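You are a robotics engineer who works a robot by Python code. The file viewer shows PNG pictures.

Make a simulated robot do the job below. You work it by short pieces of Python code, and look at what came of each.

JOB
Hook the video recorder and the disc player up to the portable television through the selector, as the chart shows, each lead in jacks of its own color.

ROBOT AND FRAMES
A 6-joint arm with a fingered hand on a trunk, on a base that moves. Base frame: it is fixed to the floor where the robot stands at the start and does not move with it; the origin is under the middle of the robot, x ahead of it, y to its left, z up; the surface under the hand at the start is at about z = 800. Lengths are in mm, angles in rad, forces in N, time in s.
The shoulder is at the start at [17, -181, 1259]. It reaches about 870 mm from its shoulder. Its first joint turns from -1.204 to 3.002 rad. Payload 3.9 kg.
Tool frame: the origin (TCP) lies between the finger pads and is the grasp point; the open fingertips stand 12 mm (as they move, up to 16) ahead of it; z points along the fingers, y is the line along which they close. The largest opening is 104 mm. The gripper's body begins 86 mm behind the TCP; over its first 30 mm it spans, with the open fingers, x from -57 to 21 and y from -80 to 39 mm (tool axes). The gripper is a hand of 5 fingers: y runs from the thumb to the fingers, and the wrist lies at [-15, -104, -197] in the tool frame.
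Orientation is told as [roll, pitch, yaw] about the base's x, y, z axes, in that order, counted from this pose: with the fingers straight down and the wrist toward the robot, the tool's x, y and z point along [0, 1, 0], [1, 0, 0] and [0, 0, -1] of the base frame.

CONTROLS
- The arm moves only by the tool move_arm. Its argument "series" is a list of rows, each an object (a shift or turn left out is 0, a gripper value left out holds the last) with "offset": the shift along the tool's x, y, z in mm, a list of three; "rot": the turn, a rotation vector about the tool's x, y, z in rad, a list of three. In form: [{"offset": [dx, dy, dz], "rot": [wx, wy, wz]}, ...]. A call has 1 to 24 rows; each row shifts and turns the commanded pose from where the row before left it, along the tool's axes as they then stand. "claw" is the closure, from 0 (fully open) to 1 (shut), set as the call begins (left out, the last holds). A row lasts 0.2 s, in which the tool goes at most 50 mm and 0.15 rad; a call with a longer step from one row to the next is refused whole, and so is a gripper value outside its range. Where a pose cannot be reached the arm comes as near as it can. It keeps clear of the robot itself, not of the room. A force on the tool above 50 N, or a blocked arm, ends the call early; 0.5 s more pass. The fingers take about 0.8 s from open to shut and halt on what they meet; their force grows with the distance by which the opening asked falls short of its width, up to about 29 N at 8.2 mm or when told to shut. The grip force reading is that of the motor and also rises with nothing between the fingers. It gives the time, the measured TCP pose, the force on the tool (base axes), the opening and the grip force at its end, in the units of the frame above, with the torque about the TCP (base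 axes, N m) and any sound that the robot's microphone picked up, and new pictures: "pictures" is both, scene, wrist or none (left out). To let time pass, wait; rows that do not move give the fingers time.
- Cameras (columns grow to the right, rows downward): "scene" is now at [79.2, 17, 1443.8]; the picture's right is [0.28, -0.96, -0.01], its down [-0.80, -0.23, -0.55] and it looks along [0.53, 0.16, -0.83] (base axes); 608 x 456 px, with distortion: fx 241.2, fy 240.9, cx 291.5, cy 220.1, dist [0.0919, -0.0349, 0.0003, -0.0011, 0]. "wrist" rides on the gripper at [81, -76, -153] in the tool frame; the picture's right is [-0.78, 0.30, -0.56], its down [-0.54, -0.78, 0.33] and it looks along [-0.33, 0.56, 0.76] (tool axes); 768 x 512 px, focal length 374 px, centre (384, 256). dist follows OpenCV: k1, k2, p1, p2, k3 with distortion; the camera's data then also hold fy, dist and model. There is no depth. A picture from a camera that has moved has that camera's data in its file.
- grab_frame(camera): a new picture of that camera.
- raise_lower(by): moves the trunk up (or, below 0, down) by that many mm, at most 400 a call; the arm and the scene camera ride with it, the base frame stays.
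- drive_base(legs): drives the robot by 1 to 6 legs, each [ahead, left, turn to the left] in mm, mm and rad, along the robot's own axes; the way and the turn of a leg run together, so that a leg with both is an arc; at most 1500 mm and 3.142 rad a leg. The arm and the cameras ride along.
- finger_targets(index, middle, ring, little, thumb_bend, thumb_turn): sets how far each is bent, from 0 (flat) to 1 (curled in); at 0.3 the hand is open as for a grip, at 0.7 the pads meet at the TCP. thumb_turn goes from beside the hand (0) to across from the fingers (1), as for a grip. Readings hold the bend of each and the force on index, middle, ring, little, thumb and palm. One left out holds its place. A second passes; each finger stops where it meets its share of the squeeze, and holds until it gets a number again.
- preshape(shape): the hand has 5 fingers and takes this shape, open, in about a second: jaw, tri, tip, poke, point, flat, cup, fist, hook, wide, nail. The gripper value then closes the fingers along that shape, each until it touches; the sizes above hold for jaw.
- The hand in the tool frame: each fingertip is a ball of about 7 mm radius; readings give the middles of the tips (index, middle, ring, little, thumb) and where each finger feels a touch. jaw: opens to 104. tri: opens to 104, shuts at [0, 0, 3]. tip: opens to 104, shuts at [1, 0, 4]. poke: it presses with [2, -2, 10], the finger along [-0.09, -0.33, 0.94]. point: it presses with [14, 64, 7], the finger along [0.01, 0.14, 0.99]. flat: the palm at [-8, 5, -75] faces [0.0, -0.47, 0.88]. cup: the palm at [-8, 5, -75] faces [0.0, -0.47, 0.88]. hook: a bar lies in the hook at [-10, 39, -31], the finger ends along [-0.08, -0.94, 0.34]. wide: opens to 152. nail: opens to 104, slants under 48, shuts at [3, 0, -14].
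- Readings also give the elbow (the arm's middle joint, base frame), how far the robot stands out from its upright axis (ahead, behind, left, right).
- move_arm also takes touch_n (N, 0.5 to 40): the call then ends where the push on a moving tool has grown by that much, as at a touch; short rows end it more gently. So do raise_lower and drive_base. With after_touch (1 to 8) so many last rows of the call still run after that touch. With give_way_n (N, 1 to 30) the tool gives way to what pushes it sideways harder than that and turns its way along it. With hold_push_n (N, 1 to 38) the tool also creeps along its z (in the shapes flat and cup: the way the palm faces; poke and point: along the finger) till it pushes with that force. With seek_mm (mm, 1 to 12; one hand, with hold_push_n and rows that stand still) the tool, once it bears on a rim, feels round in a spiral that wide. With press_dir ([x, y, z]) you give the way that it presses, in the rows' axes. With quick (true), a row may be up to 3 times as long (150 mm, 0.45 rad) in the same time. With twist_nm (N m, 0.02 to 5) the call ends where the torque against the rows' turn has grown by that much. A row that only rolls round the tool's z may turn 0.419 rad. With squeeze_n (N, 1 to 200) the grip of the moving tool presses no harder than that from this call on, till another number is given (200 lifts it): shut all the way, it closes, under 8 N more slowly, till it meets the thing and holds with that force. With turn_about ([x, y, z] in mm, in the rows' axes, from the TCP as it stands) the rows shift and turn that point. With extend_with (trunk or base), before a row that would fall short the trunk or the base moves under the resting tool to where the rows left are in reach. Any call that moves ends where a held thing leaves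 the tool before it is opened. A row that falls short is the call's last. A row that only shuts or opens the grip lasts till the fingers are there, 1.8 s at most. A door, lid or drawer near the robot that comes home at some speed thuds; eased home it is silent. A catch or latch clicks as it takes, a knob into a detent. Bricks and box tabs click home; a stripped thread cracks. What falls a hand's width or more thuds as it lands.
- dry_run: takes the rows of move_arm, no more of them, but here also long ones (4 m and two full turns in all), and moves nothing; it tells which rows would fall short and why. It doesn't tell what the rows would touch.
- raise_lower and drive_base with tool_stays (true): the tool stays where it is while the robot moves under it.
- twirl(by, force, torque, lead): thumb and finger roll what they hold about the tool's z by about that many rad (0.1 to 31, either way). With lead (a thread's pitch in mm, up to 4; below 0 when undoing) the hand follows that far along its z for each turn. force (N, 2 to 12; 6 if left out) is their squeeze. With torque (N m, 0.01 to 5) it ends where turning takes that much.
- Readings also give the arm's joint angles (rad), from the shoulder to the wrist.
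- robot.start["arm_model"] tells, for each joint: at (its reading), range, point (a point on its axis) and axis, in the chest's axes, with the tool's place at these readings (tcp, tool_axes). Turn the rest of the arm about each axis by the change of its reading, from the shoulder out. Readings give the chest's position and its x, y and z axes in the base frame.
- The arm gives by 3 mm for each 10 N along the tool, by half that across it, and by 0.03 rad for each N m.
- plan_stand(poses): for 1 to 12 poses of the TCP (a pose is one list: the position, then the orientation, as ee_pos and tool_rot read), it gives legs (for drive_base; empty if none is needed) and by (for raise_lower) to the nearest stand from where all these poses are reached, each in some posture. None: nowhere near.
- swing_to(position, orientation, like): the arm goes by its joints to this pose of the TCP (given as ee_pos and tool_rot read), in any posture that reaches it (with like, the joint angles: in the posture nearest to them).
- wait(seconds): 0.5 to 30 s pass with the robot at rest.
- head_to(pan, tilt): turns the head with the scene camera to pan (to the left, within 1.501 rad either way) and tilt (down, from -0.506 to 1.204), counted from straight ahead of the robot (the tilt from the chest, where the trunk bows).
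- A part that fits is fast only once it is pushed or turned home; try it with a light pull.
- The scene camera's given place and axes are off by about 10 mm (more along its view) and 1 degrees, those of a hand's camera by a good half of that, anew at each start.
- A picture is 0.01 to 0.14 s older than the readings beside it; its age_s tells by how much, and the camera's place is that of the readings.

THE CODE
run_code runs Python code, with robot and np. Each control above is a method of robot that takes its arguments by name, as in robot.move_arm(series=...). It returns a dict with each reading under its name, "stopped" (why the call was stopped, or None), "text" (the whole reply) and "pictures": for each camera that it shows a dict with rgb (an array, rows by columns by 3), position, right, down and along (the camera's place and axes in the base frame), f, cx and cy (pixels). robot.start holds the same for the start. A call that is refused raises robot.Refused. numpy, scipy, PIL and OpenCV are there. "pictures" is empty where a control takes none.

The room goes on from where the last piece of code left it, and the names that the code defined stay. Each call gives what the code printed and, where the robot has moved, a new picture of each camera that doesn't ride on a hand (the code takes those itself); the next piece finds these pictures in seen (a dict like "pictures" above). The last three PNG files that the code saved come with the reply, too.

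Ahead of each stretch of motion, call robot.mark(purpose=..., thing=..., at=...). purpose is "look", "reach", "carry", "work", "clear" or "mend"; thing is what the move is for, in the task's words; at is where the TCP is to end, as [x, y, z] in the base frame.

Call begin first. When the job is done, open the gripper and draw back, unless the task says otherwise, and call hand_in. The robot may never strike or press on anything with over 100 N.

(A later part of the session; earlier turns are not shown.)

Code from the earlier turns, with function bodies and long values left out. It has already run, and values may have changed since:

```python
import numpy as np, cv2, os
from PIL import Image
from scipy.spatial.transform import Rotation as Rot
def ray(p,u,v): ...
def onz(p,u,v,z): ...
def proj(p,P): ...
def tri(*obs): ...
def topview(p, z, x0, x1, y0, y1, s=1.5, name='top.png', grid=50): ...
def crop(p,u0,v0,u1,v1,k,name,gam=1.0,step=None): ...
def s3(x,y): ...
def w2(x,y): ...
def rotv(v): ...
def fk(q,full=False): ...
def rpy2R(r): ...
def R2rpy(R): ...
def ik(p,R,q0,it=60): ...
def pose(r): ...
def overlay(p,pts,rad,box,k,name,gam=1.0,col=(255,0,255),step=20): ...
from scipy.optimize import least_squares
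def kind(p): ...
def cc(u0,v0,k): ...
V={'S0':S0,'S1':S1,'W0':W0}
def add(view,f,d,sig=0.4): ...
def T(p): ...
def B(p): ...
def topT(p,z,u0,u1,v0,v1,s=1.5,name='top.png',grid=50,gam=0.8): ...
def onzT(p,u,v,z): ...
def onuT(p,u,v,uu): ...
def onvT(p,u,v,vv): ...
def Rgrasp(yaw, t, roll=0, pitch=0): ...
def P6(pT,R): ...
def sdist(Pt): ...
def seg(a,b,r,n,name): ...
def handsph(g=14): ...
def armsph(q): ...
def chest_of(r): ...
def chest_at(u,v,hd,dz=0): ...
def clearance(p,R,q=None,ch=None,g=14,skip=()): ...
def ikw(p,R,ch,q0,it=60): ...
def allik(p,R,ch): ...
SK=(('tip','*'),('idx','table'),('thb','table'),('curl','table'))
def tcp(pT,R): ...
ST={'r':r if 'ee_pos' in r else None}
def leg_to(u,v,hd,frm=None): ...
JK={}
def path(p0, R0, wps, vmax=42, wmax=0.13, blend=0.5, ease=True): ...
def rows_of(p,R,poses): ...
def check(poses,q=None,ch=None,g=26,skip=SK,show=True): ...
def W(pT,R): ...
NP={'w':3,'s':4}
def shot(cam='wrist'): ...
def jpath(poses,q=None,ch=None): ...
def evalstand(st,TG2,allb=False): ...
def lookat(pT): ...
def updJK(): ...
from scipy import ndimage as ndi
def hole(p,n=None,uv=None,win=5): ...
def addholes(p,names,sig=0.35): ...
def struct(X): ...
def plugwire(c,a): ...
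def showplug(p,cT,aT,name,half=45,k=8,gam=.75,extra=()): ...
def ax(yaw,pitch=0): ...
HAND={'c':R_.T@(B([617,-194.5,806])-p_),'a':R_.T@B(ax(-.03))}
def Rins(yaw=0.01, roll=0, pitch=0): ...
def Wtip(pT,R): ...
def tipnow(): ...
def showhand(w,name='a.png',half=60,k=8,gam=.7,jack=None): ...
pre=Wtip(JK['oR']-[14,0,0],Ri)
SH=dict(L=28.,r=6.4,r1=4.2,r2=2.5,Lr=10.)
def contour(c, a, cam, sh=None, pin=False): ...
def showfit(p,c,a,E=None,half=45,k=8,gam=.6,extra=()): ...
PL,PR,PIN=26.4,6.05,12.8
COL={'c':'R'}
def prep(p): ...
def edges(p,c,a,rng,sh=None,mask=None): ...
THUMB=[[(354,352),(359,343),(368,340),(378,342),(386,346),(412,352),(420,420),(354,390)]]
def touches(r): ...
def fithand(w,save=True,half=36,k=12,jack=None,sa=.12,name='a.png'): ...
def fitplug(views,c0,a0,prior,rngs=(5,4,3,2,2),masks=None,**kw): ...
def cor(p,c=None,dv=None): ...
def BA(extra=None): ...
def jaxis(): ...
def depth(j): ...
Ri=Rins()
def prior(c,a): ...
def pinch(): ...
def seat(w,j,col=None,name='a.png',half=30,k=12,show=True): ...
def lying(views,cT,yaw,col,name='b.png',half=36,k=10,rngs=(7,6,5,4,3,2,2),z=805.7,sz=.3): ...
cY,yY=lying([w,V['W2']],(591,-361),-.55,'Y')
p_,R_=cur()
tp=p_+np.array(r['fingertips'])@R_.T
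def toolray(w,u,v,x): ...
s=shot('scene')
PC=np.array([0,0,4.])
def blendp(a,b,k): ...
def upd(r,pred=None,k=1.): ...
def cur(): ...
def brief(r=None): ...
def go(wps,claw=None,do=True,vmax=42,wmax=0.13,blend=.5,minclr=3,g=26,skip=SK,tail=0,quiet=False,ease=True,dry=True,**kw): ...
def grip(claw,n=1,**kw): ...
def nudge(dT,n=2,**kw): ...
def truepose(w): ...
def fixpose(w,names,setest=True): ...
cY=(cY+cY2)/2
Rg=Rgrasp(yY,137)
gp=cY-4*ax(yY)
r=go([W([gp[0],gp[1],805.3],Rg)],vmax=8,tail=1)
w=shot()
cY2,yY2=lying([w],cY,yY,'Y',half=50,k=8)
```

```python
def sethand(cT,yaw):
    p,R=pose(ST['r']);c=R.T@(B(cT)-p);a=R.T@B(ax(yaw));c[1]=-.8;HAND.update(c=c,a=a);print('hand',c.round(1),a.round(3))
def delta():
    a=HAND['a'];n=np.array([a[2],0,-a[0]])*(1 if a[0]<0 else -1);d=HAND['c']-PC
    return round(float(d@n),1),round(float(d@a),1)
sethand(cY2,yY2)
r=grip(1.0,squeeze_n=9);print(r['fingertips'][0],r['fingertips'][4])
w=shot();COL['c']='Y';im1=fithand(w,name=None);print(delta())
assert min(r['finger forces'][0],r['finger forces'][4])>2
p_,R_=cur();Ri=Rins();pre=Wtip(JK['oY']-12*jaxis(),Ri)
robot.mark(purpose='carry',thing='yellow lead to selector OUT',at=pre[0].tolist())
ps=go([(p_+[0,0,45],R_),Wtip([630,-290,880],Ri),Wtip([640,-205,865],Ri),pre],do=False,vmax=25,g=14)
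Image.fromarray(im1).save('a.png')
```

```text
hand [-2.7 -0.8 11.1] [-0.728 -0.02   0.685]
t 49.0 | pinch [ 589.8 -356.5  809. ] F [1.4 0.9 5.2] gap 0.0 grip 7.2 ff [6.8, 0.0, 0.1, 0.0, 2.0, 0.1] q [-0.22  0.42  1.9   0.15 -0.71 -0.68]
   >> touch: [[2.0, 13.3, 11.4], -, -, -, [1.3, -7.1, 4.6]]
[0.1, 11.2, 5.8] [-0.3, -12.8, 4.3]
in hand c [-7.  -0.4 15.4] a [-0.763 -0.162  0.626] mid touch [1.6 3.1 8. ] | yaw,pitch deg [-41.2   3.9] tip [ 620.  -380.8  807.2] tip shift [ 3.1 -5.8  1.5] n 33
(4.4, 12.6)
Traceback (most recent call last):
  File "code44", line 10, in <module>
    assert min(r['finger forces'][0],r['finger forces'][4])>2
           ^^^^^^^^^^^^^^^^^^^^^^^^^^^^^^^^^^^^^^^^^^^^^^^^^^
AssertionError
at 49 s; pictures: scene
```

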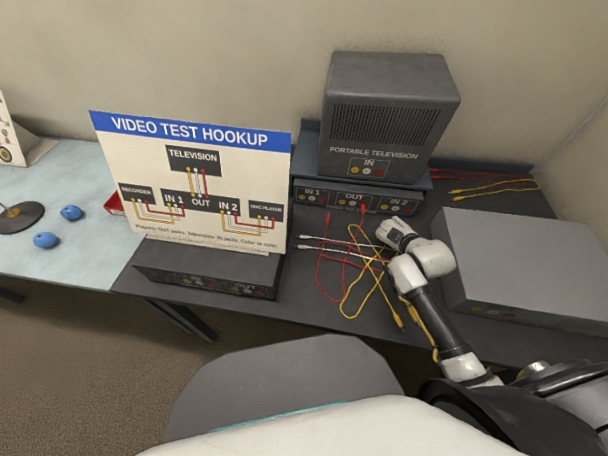

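```python
w2_=shot()
Image.fromarray(np.hstack([im1,crop(w2_,335,295,420,380,864/85,None,gam=.6,step=10)[:864,:864]])).save('a.png') if im1.shape[0]==crop(w2_,335,295,420,380,864/85,None).shape[0] else Image.fromarray(im1).save('a.png')
```

```text
at 49 s; pictures: a.png
```

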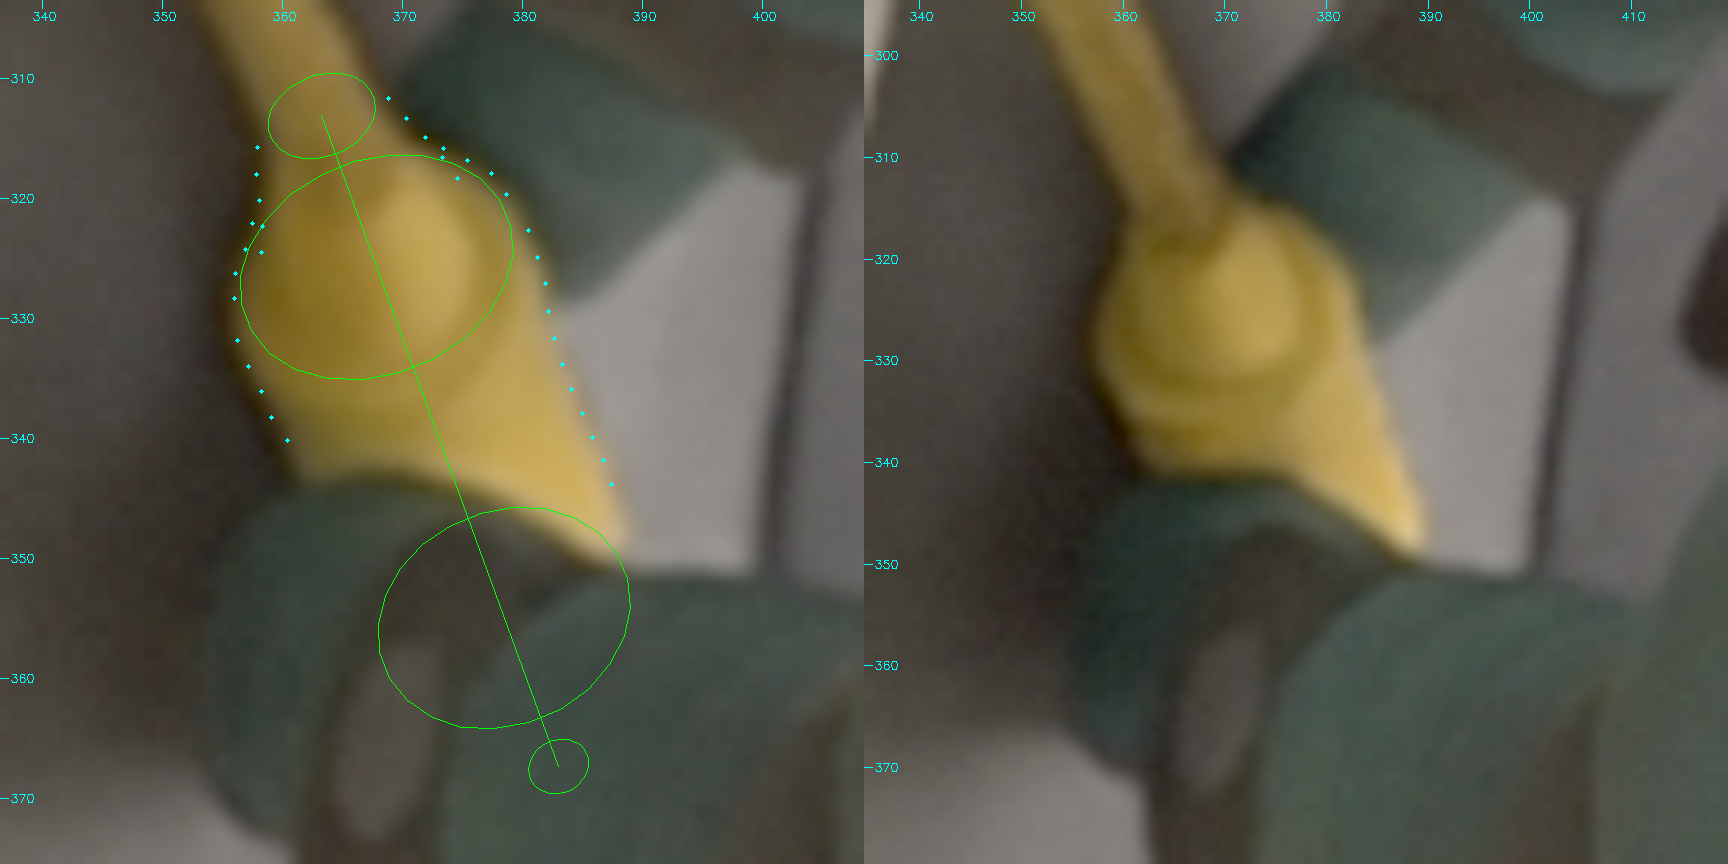

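```python
def fithand(w,save=True,half=36,k=12,jack=None,sa=.08,name='a.png',mask=None):
    p,R=truepose(w);ft=np.array(w['r']['fingertips']);c0=p+R@HAND['c'];a0=R@HAND['a']
    ym=.5*((ft[0,1]-4.3)+(ft[4,1]+5.6))/2+.5*-.7
    def prior(c,a):
        ct=R.T@(c-p);at=R.T@a;m=ct+at*((PC-ct)@at)
        return np.r_[(m[1]-ym)/.5,(ct-HAND['c'])[[0,2]]/2.0,(a-a0)/sa]
    c,a,_,E=fitplug([w],c0,a0,prior,masks=[THUMB if mask is None else mask])
    tip=c+a*(PL/2+PIN);old=c0+a0*(PL/2+PIN);aT=T(a);keep=dict(HAND)
    HAND['c'],HAND['a']=R.T@(c-p),R.T@a
    print('in hand c',HAND['c'].round(1),'a',HAND['a'].round(3),'out,ahead',delta(),'| yaw,pitch deg',np.degrees([np.arctan2(aT[1],aT[0]),np.arcsin(aT[2])]).round(1),'tip shift',T(tip-old).round(1),'n',round(E[0][2].sum()),'rear px',proj(cor(w),c-a*PL/2)[0].round(1), ('tip-jack',(T(tip)-JK[jack]).round(1)) if jack else '')
    if not save: HAND.update(keep)
    ex=[]
    if jack is not None:
        th=np.linspace(0,2*np.pi,25)[:,None]
        ex=[B(JK[jack]+rr*(np.cos(th)*[0,1,0]+np.sin(th)*[0,0,1])) for rr in(2,12)]
    im=showfit(w,c,a,E[0],half,k,extra=ex)
    if name: Image.fromarray(im).save(name)
    return im
HAND.update(c=np.array([-2.7,-.8,11.1]),a=np.array([-.728,-.02,.685]));HAND['a']/=np.linalg.norm(HAND['a'])
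p_,R_=cur();Ri=Rins();pre=Wtip(JK['oY']-12*jaxis(),Ri)
robot.mark(purpose='carry',thing='yellow lead to selector OUT',at=pre[0].tolist())
r=go([(p_+[0,0,45],R_),Wtip([635,-300,880],Ri),Wtip([645,-205,868],Ri),pre],vmax=28,g=14,tail=1)
w=shot();fixpose(w,['i1Y','i1W']);fithand(w,jack='oY');crop(w,0,0,768,512,2,'b.png',gam=.8,step=50);
```

```text
rows 12 ik err 0.0 jump 0.17 q end [ 0.13  0.24  0.    1.84  0.67 -1.07 -1.48] [(39.0, 'curl', 'sel', 11), (55.0, 'cam', 'table', 0), (65.0, 'curl', 'shelf', 11), (69.0, 'curl', 'tv', 11)]
t 52.6 | pinch [ 628.6 -194.4  843. ] F [-0.5 -0.5 -0.2] gap 7.3 grip 4.0 ff [3.8, 0.0, 0.0, 0.0, 4.3, 0.0] q [ 0.12  0.24  1.86  0.66 -1.08 -1.47]
   >> touch: [[1.5, 5.2, 4.9], -, -, -, [0.9, -6.4, 2.5]]
fixpose ['i1Y', 'i1W'] before 1.0 after 0.1 tcp shift [-0.3  0.2 -0.6] vs est [-0.3 -0.  -0.8]
in hand c [-5.2  0.2 10.8] a [-0.786  0.107  0.609] out,ahead (2.2, 8.3) | yaw,pitch deg [7.6 5.4] tip shift [1.3 4.3 4.4] n 30 rear px [365.7 328.6] ('tip-jack', array([-11.4,   2.3,   1.5]))
at 53 s; pictures: scene, a.png, b.png
```

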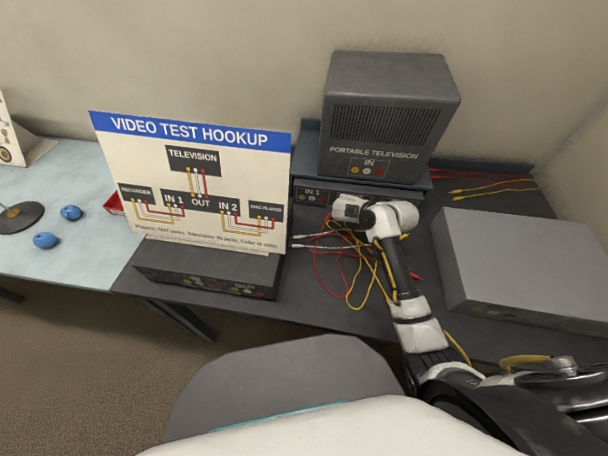

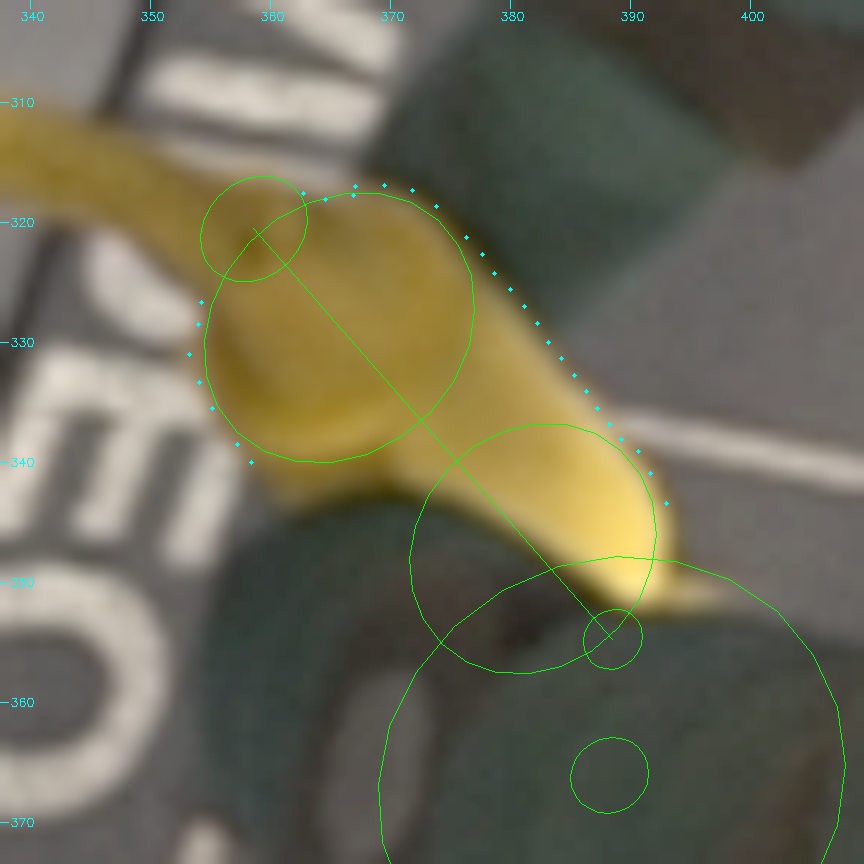

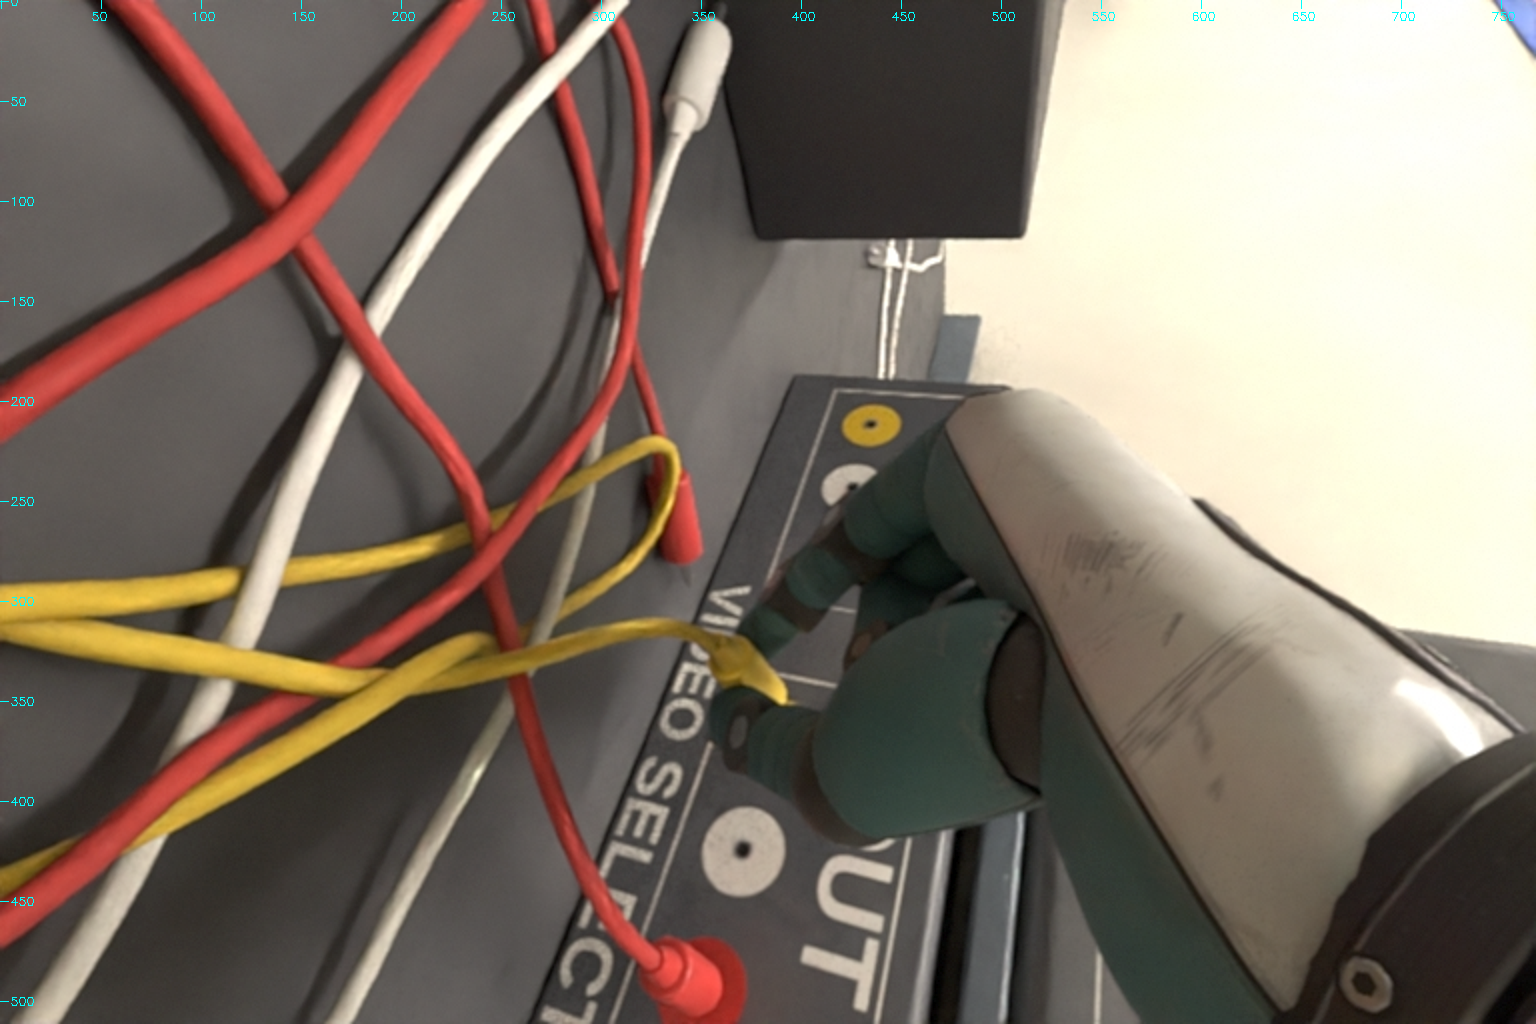

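```python
fixpose(w,['i1Y','i1W','oW'])
Ri=Rins()
r=go([Wtip(JK['oY']-7*jaxis(),Ri)],vmax=5,wmax=.06,g=14,claw=1.0,squeeze_n=10,tail=1)
w=shot();fixpose(w,['i1Y','oW']);fithand(w,jack='oY');
```

```text
fixpose ['i1Y', 'i1W', 'oW'] before 3.3 after 0.2 tcp shift [ 1.2  1.7 -1.2] vs est [ 1.4  1.5 -0.8]
rows 4 ik err 0.0 jump 0.06 q end [ 0.17  0.19  0.    1.82  0.53 -1.14 -1.31] [(30.0, 'curl', 'sel', 3), (55.0, 'curl', 'shelf', 3), (59.0, 'curl', 'tv', 3)]
t 53.7 | pinch [ 632.  -193.4  845.6] F [-0.6 -0.9  0.1] gap 7.4 grip 4.5 ff [4.4, 0.0, 0.1, 0.1, 5.0, 0.0] q [ 0.17  0.18  1.84  0.52 -1.16 -1.31]
   >> touch: [[0.6, 4.7, 6.2], -, -, -, [1.5, -7.6, 4.6]]
fixpose ['i1Y', 'oW'] before 2.3 after 0.2 tcp shift [1.3 0.6 0.6] vs est [0.9 0.  1.6]
in hand c [-2.2  0.3 10.3] a [-0.832  0.082  0.549] out,ahead (4.0, 5.3) | yaw,pitch deg [-0.7  4.3] tip shift [-2.8 -0.3  0.6] n 31 rear px [364.5 328.8] ('tip-jack', array([-9.1, -0.6,  2.6]))
at 54 s; pictures: scene, a.png
```

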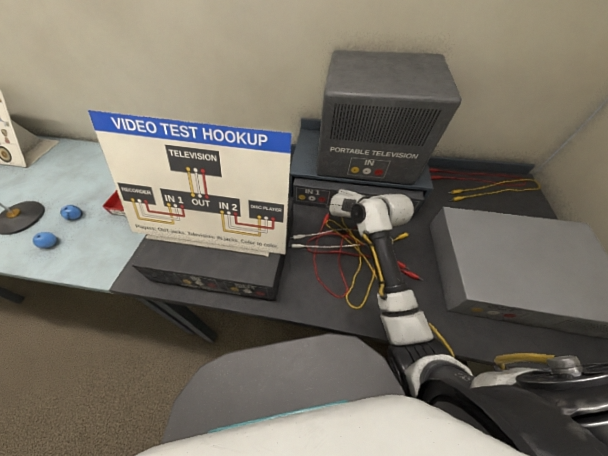

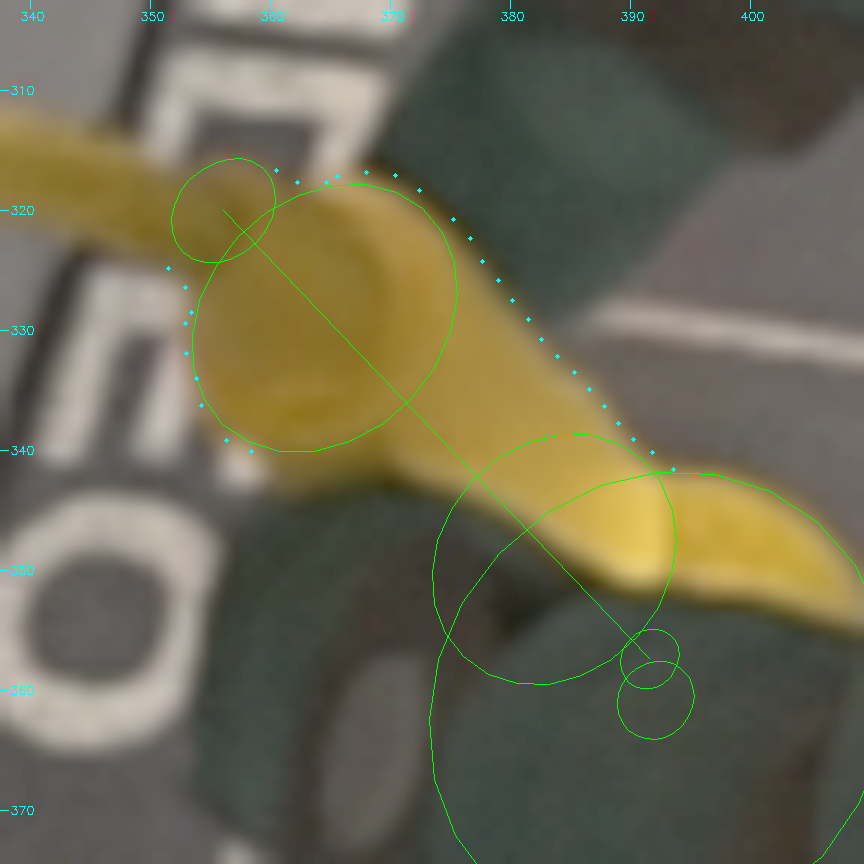

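```python
p_,R_=cur();Ri=Rins(pitch=2)
robot.mark(purpose='work',thing='yellow lead into selector OUT',at=Wtip(JK['oY']+12*jaxis(),Ri)[0].tolist())
r=go([Wtip(JK['oY']-4*jaxis()+[0,0,.3],Ri),Wtip(JK['oY']+6*jaxis()+[0,0,.3],Ri)],vmax=3,wmax=.04,g=14,touch_n=2,blend=.2,minclr=0)
w=shot();fixpose(w,['i1Y','i1W','oW']);fithand(w,jack='oY',save=False);print(depth('oY'))
```

```text
rows 7 ik err 0.0 jump 0.03 q end [ 0.24  0.22  0.    1.75  0.6  -1.17 -1.32] [(13.0, 'curl', 'sel', 6), (37.0, 'curl', 'shelf', 6), (40.0, 'curl', 'tv', 6)]
t 55.4 | pinch [ 646.7 -192.8  844.8] F [-1.3  0.   0.4] gap 7.4 grip 4.4 ff [4.4, 0.0, 0.1, 0.0, 4.8, 0.1] q [ 0.23  0.2   1.77  0.57 -1.19 -1.32]
   >> touch: [[0.7, 5.0, 4.6], -, -, -, [2.5, -6.8, 4.2]]
fixpose ['i1Y', 'i1W', 'oW'] before 2.3 after 0.1 tcp shift [ 0.4  1.1 -0.3] vs est [-0.8  1.1 -0.5]
in hand c [-1.8 -0.2 10.6] a [-0.827  0.105  0.553] out,ahead (4.4, 5.1) | yaw,pitch deg [1.9 1.7] tip shift [-0.2  0.1 -0.7] n 29 rear px [362.8 328. ] ('tip-jack', array([ 4.4,  1.3, -0.9]))
[ 4.8  0.9 -0.2]
at 56 s; pictures: scene, a.png
```

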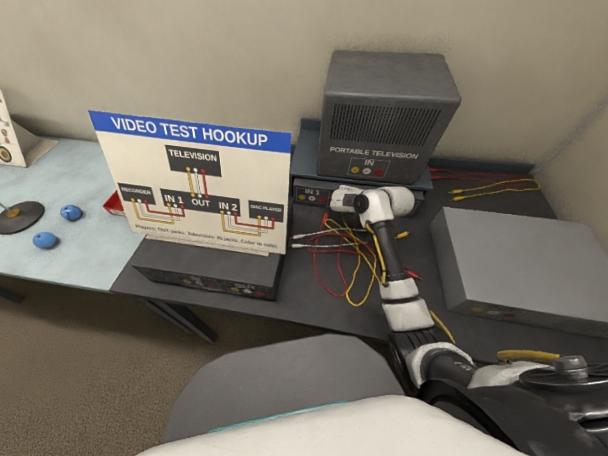

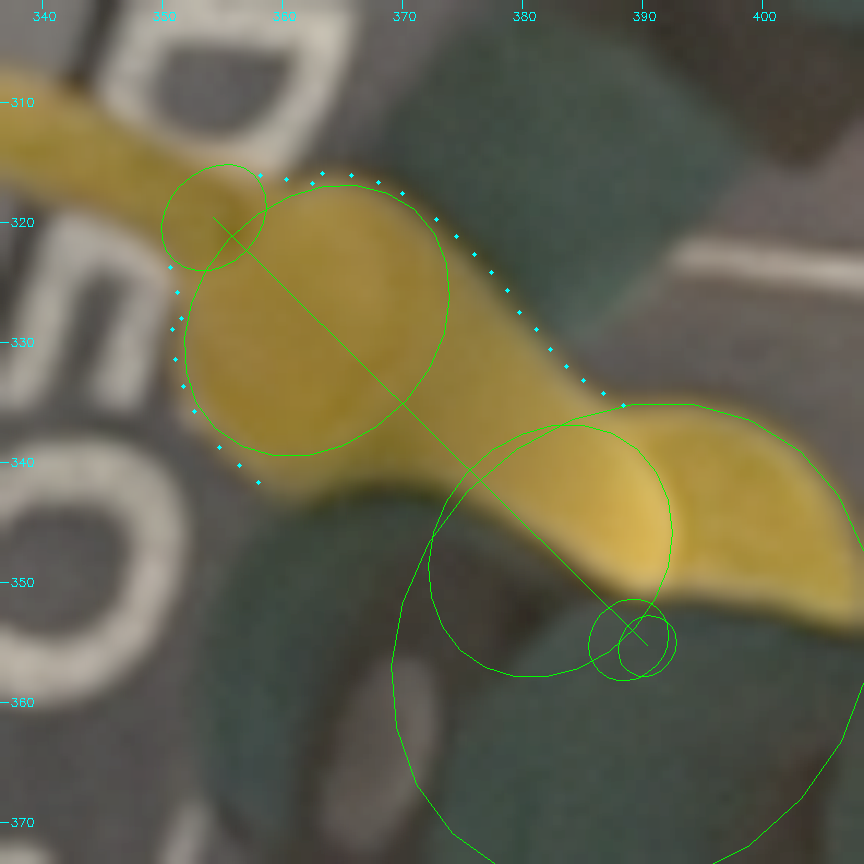

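```python
r=nudge(4.5*jaxis()+[0,-.7,-3.5],n=3)
w=shot();fixpose(w,['i1Y','i1W','oW']);fithand(w,jack='oY',save=False);im=seat(w,'oY',name=None)
```

```text
t 57.0 | pinch [ 649.4 -192.1  842.2] F [-5.8  0.7  0.4] gap 5.9 grip 10.1 ff [10.5, 0.0, 0.0, 0.0, 9.8, 0.1] q [ 0.24  0.2   1.75  0.58 -1.18 -1.33]
   >> touch: [[1.2, 5.4, 4.6], -, -, -, [2.1, -7.1, 4.2]]
fixpose ['i1Y', 'i1W', 'oW'] before 5.2 after 0.3 tcp shift [ 0.2  2.4 -0.5] vs est [-2.1  2.8  0.5]
in hand c [-3.2 -0.6 12.5] a [-0.855  0.111  0.507] out,ahead (5.6, 7.0) | yaw,pitch deg [2.4 4.8] tip shift [ 2.  -0.2  0. ] n 30 rear px [360.4 327.6] ('tip-jack', array([ 9.1,  3. , -3.1]))
oY gap -11.9 yaw,pitch [-2.5 -4.6] n 9
at 57 s; pictures: scene, a.png
```

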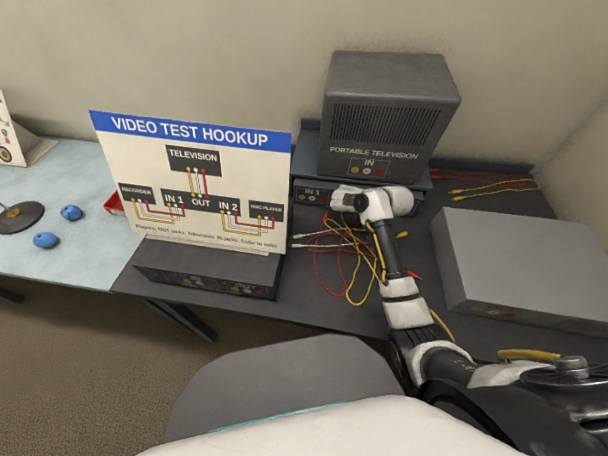

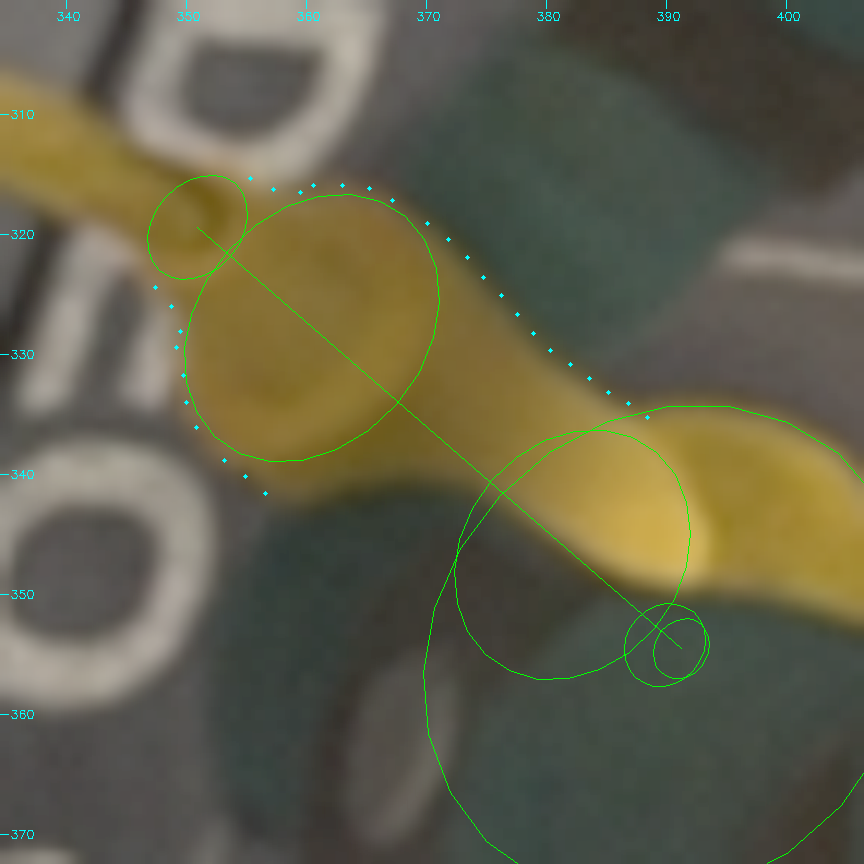

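```python
def fitjack(w,j,name='a.png',half=36,k=12,held=True,save=True,mask=None,c0=None):
    p,R=truepose(w);ft=np.array(w['r']['fingertips']);J=B(JK[j]);ja=B(jaxis());COL['c']=j[-1]
    if c0 is None: c0=p+R@HAND['c']
    a0=(J-c0)/np.linalg.norm(J-c0)
    ym=.5*((ft[0,1]-4.3)+(ft[4,1]+5.6))/2+.5*-.7
    def prior(c,a):
        ct=R.T@(c-p);at=R.T@a;m=ct+at*((PC-ct)@at);d=J-c
        return np.r_[(m[1]-ym)/(.6 if held else 50),(c-c0)/3.0,(d-(d@a)*a)/.4,(a-ja)/.2]
    c,a,_,E=fitplug([w],c0,a0,prior,masks=[(THUMB if held else []) if mask is None else mask]);aT=T(a);keep=dict(HAND)
    HAND['c'],HAND['a']=R.T@(c-p),R.T@a
    print(j,'gap',round((J-c)@a-14,1),'yaw,pitch',np.degrees([np.arctan2(aT[1],aT[0]),np.arcsin(aT[2])]).round(1),'centre',T(c).round(1),'pinch',T(p+R@PC).round(1),'out,ahead',delta(),'y',HAND['c'][1].round(1),'n',round(E[0][2].sum()),'rear px',proj(cor(w),c-a*PL/2)[0].round(1))
    if not save: HAND.update(keep)
    th=np.linspace(0,2*np.pi,25)[:,None]
    im=showfit(w,c,a,E[0],half,k,extra=[B(JK[j]+12*(np.cos(th)*[0,1,0]+np.sin(th)*[0,0,1]))])
    if name: Image.fromarray(im).save(name)
    return c,a
fitjack(V['W%d'%(NP['w']-2)],'oY',save=False,name=None)
fitjack(w,'oY',save=False)
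crop(w,280,380,420,512,8,'b.png',gam=.7,step=10);
```

```text
oY gap 7.6 yaw,pitch [0.1 3.5] centre [ 652.3 -192.6  840.7] pinch [ 647.1 -191.7  844.6] out,ahead (4.2, 5.0) y -0.5 n 29 rear px [362.8 327.9]
oY gap 3.3 yaw,pitch [-3.  12.9] centre [ 657.1 -191.6  838.1] pinch [ 649.6 -189.7  841.7] out,ahead (5.3, 6.6) y -1.4 n 29 rear px [360.  327.1]
at 57 s; pictures: a.png, b.png
```

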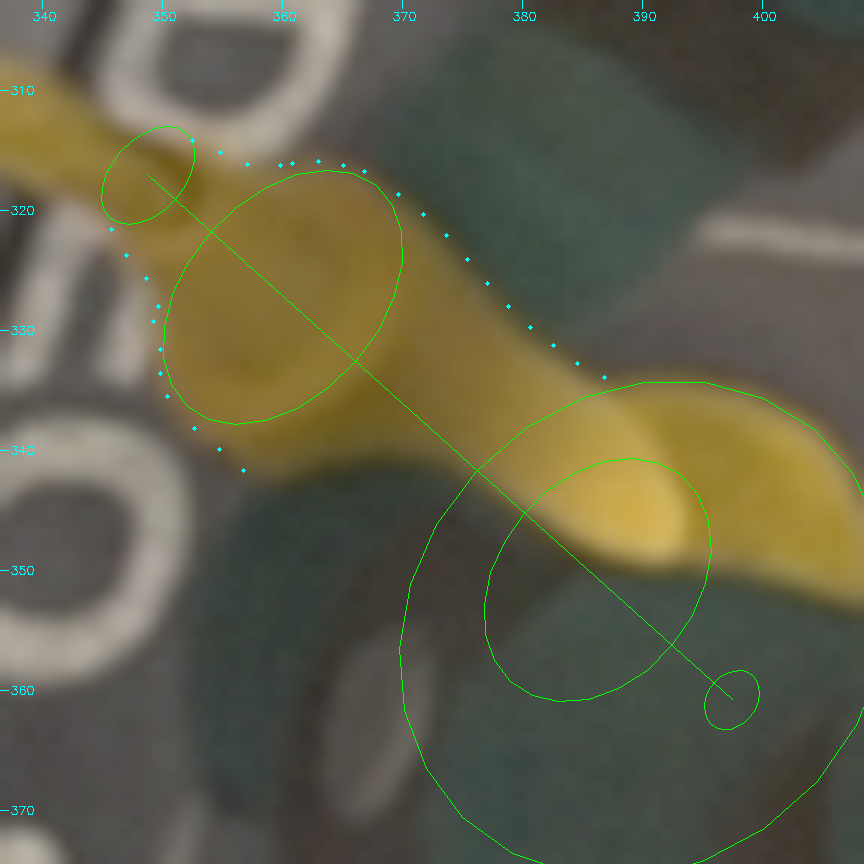

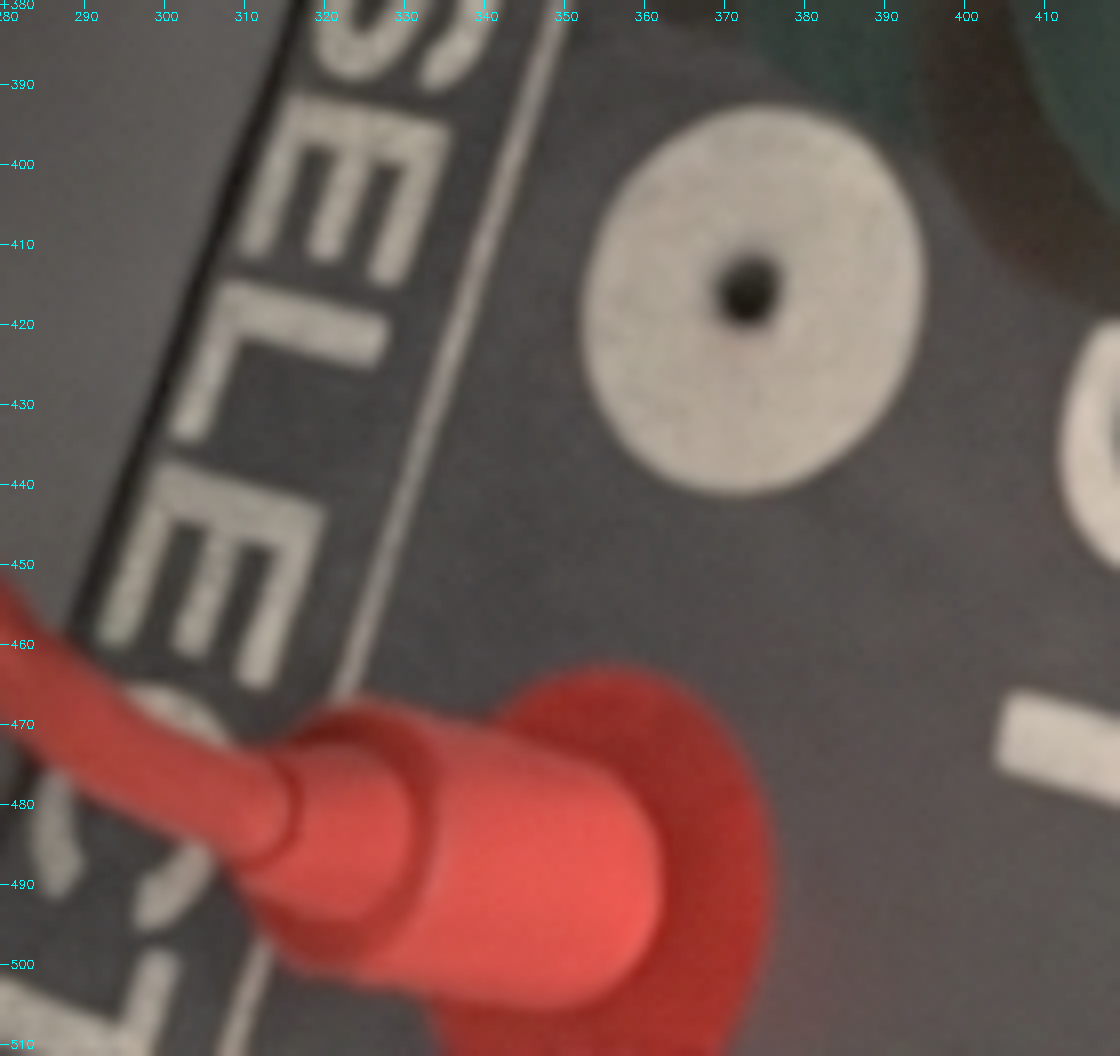

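```python
def contour(c,a,cam,sh=None):
    sh=sh or SH;L,r,r1,r2,Lr=sh['L'],sh['r'],sh['r1'],sh['r2'],sh['Lr']
    a=a/np.linalg.norm(a);d=cam-c;da=d@a;n=d-da*a;D=np.linalg.norm(n);n/=D;b=np.cross(a,n);P_=[];Q=[];K=[]
    for sg in(-1,1):
        o=n*(r/D)+sg*b*np.sqrt(1-(r/D)**2)
        for s in np.linspace(-L/2+1,L/2-1,14): P_.append(c+a*s+o*r);Q.append(a);K.append(0)
        for k in np.linspace(.55,.95,4): P_.append(c+a*(-L/2-Lr*k)+sg*b*(r1+(r2-r1)*k));Q.append(-a*Lr+sg*b*(r2-r1));K.append(1)
    near=1 if da>0 else -1
    for th in np.radians([-80,-65,-50,-35,-20,20,35,50,65,80]):
        P_.append(c-near*a*L/2+r*(np.cos(th)*n+np.sin(th)*b));Q.append(-np.sin(th)*n+np.cos(th)*b);K.append(2)
    for th in np.radians([100,112,124,136,-100,-112,-124,-136]):
        P_.append(c+near*a*L/2+r*(np.cos(th)*n+np.sin(th)*b));Q.append(-np.sin(th)*n+np.cos(th)*b);K.append(3)
    contour.K=np.array(K);contour.view=D/np.linalg.norm(d)
    return np.array(P_),np.array(Q)
def edges(p,c,a,rng,sh=None,mask=None):
    cp=cor(p);X,Q=contour(c,a,cp['position'],sh);K=contour.K;uv=proj(cp,X);t=proj(cp,X+Q*.01)-uv;t/=np.linalg.norm(t,axis=1)[:,None];nn=np.c_[t[:,1],-t[:,0]]
    ua=proj(cp,c+np.outer((X-c)@a,a));nn*=np.sign(((uv-ua)*nn).sum(1))[:,None]
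    s=np.arange(-rng-1,rng+1.01,.25)
    def grad(lab):
        prof=0
        for o in(-1,0,1):
            pts=uv[:,None]+t[:,None]*o*.7+nn[:,None]*s[None,:,None]
            prof=prof+ndi.map_coordinates(lab,[pts[...,1],pts[...,0]],order=1,mode='nearest')/3
        return prof[:,:-8]-prof[:,8:]
    G=grad(prep(p))
    if COL.get('ring'):
        if 'lum' not in p: p['lum']=np.sqrt(ndi.gaussian_filter(p['rgb'].astype(np.float32)@np.array([.45,.4,.15],np.float32),.5)+4)
        G=np.where((K==2)[:,None],np.maximum(G,2.5*np.abs(grad(p['lum']))),G)
    s=s[4:-4];Gw=G*np.exp(-(s/rng)**2*.7)
    j=Gw.argmax(1);j=np.array([ (lambda lo,hi:lo+G[i,lo:hi].argmax())(max(0,j[i]-3),j[i]+4) for i in range(len(j))])
    wt=np.clip((G[np.arange(len(j)),j]-.4)/1.2,0,1)*(j>0)*(j<len(s)-1)
    if contour.view<.75: wt=wt*np.where(K==1,.25,1)
    wt*=(uv[:,0]>2)&(uv[:,0]<p['rgb'].shape[1]-3)&(uv[:,1]>2)&(uv[:,1]<p['rgb'].shape[0]-3)
    e=uv+nn*s[j][:,None]
    if mask is not None:
        for poly in mask:
            for Z in(uv,e): wt*=np.array([cv2.pointPolygonTest(np.array(poly,np.float32),(float(x),float(y)),True)<-1.5 for x,y in Z])
    return e,nn,wt
THUMB=[[(354,352),(359,343),(368,340),(378,344),(388,350),(412,352),(420,420),(354,390)]]
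COL['ring']=True
for k in (NP['w']-2,NP['w']-1):
    fitjack(V['W%d'%k],'oY',save=False,name='a%d.png'%(NP['w']-k),half=30)
Image.fromarray(np.hstack([np.array(Image.open(n)) for n in('a2.png','a1.png')])).save('a.png');os.remove('a1.png');os.remove('a2.png')
```

```text
oY gap 8.6 yaw,pitch [0.4 2.5] centre [ 651.4 -192.8  840.8] pinch [ 647.1 -191.7  844.6] out,ahead (3.9, 4.1) y -0.8 n 28 rear px [362.7 327.6]
oY gap 3.2 yaw,pitch [-3.3 13. ] centre [ 657.2 -191.6  838. ] pinch [ 649.6 -189.7  841.7] out,ahead (5.4, 6.6) y -1.4 n 25 rear px [359.9 327. ]
at 57 s; pictures: a.png
```

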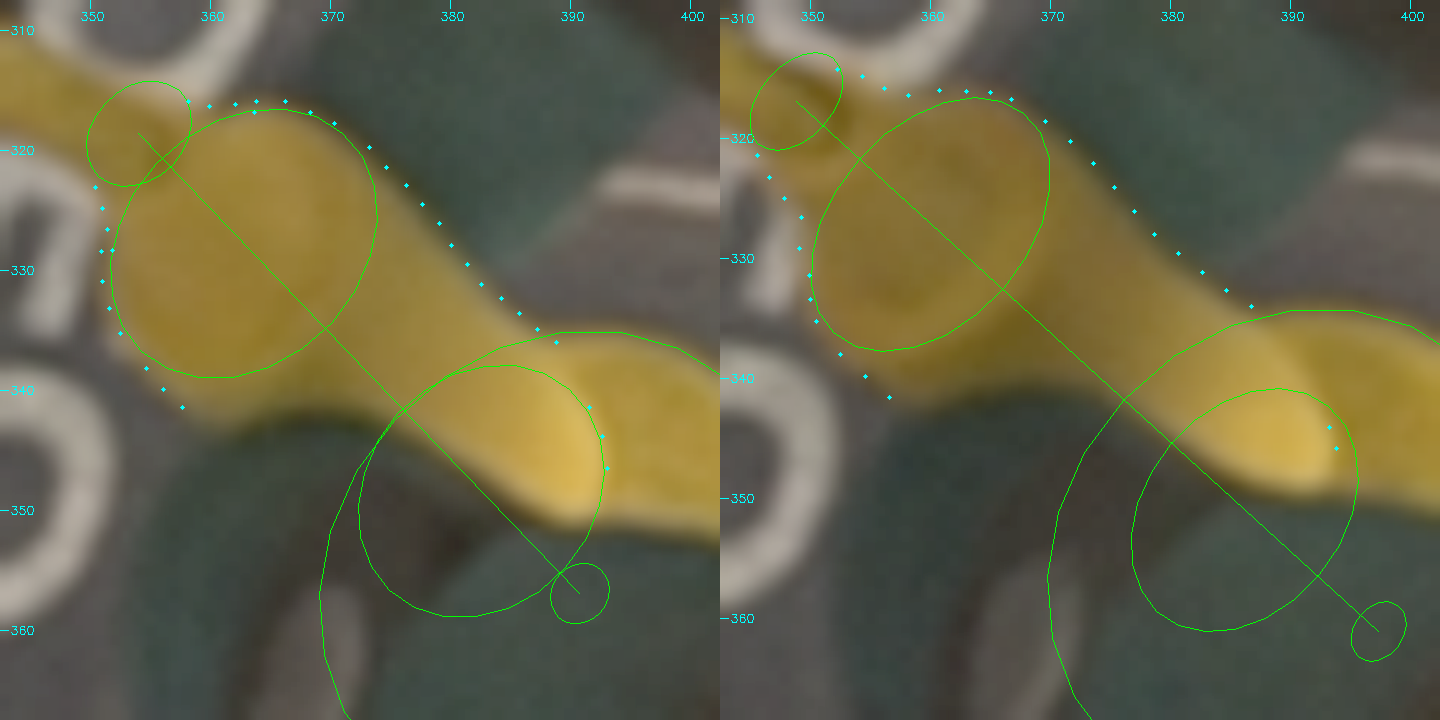

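```python
robot.mark(purpose='work',thing='yellow plug, grip deeper to press it home',at=tcp((648,-192.6,837),cur()[1]).tolist())
r=grip(0.82)
r=nudge([-2.5,-0.5,-4],2)
w=shot();fixpose(w,['i1Y','i1W','oW']);c,a=fitjack(w,'oY',held=False,c0=B([652,-193,838]),half=45,k=10)
```

```text
t 59.2 | pinch [ 649.5 -191.2  842.6] F [-0.5 -0.2 -0.2] gap 17.8 grip 0.0 ff [0.0, 0.1, 0.1, 0.0, 0.0, 0.1] q [ 0.24  0.2   1.75  0.57 -1.18 -1.33]
t 60.1 | pinch [ 649.4 -193.6  837.7] F [-0.7  0.7 -1. ] gap 17.7 grip 0.1 ff [0.1, 0.1, 0.1, 0.1, 0.0, 0.1] q [ 0.24  0.2   1.74  0.58 -1.17 -1.33]
fixpose ['i1Y', 'i1W', 'oW'] before 1.6 after 0.6 tcp shift [-1.1 -0.1  0.1] vs est [ 0.8 -2.7  0. ]
oY gap 9.5 yaw,pitch [4.6 4.2] centre [ 650.6 -194.9  840. ] pinch [ 648.3 -193.7  837.9] out,ahead (-1.9, 2.3) y -1.1 n 35 rear px [369.3 327.6]
at 60 s; pictures: scene, a.png
```

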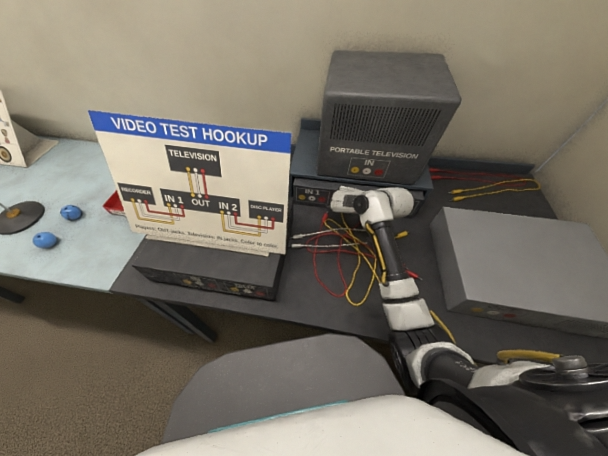

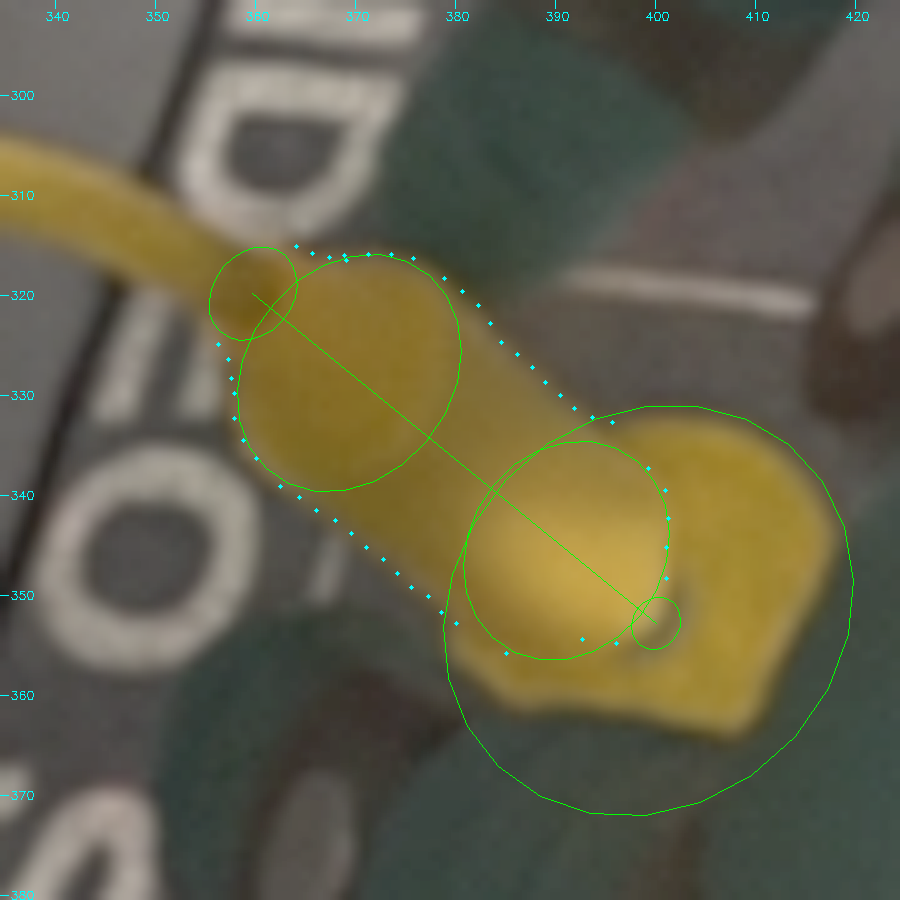

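```python
r=nudge([-.5,0,1.0],1)
r=grip(1.0,squeeze_n=7)
w=shot();fixpose(w,['i1Y','i1W','oW']);c,a=fitjack(w,'oY',c0=c,half=45,k=10)
```

```text
t 60.6 | pinch [ 649.9 -193.3  839.1] F [ 0.1 -0.3 -0.4] gap 17.7 grip 0.1 ff [0.0, 0.0, 0.0, 0.0, 0.1, 0.1] q [ 0.24  0.2   1.75  0.58 -1.17 -1.33]
t 62.0 | pinch [ 650.1 -193.3  839.1] F [-0.1 -0.3 -0.9] gap 8.5 grip 6.6 ff [6.5, 0.0, 0.1, 0.0, 6.4, 0.0] q [ 0.24  0.2   1.75  0.58 -1.17 -1.33]
   >> touch: [[0.3, 6.4, 3.5], -, -, -, [-0.7, -7.4, 2.2]]
fixpose ['i1Y', 'i1W', 'oW'] before 3.5 after 0.1 tcp shift [-0.2 -0.1  2. ] vs est [ 1.8 -0.3  2.3]
oY gap 8.7 yaw,pitch [4.3 3.6] centre [ 651.4 -194.6  840.3] pinch [ 649.9 -193.5  841.2] out,ahead (1.0, 1.3) y -1.0 n 27 rear px [369.1 327.8]
at 62 s; pictures: scene, a.png
```

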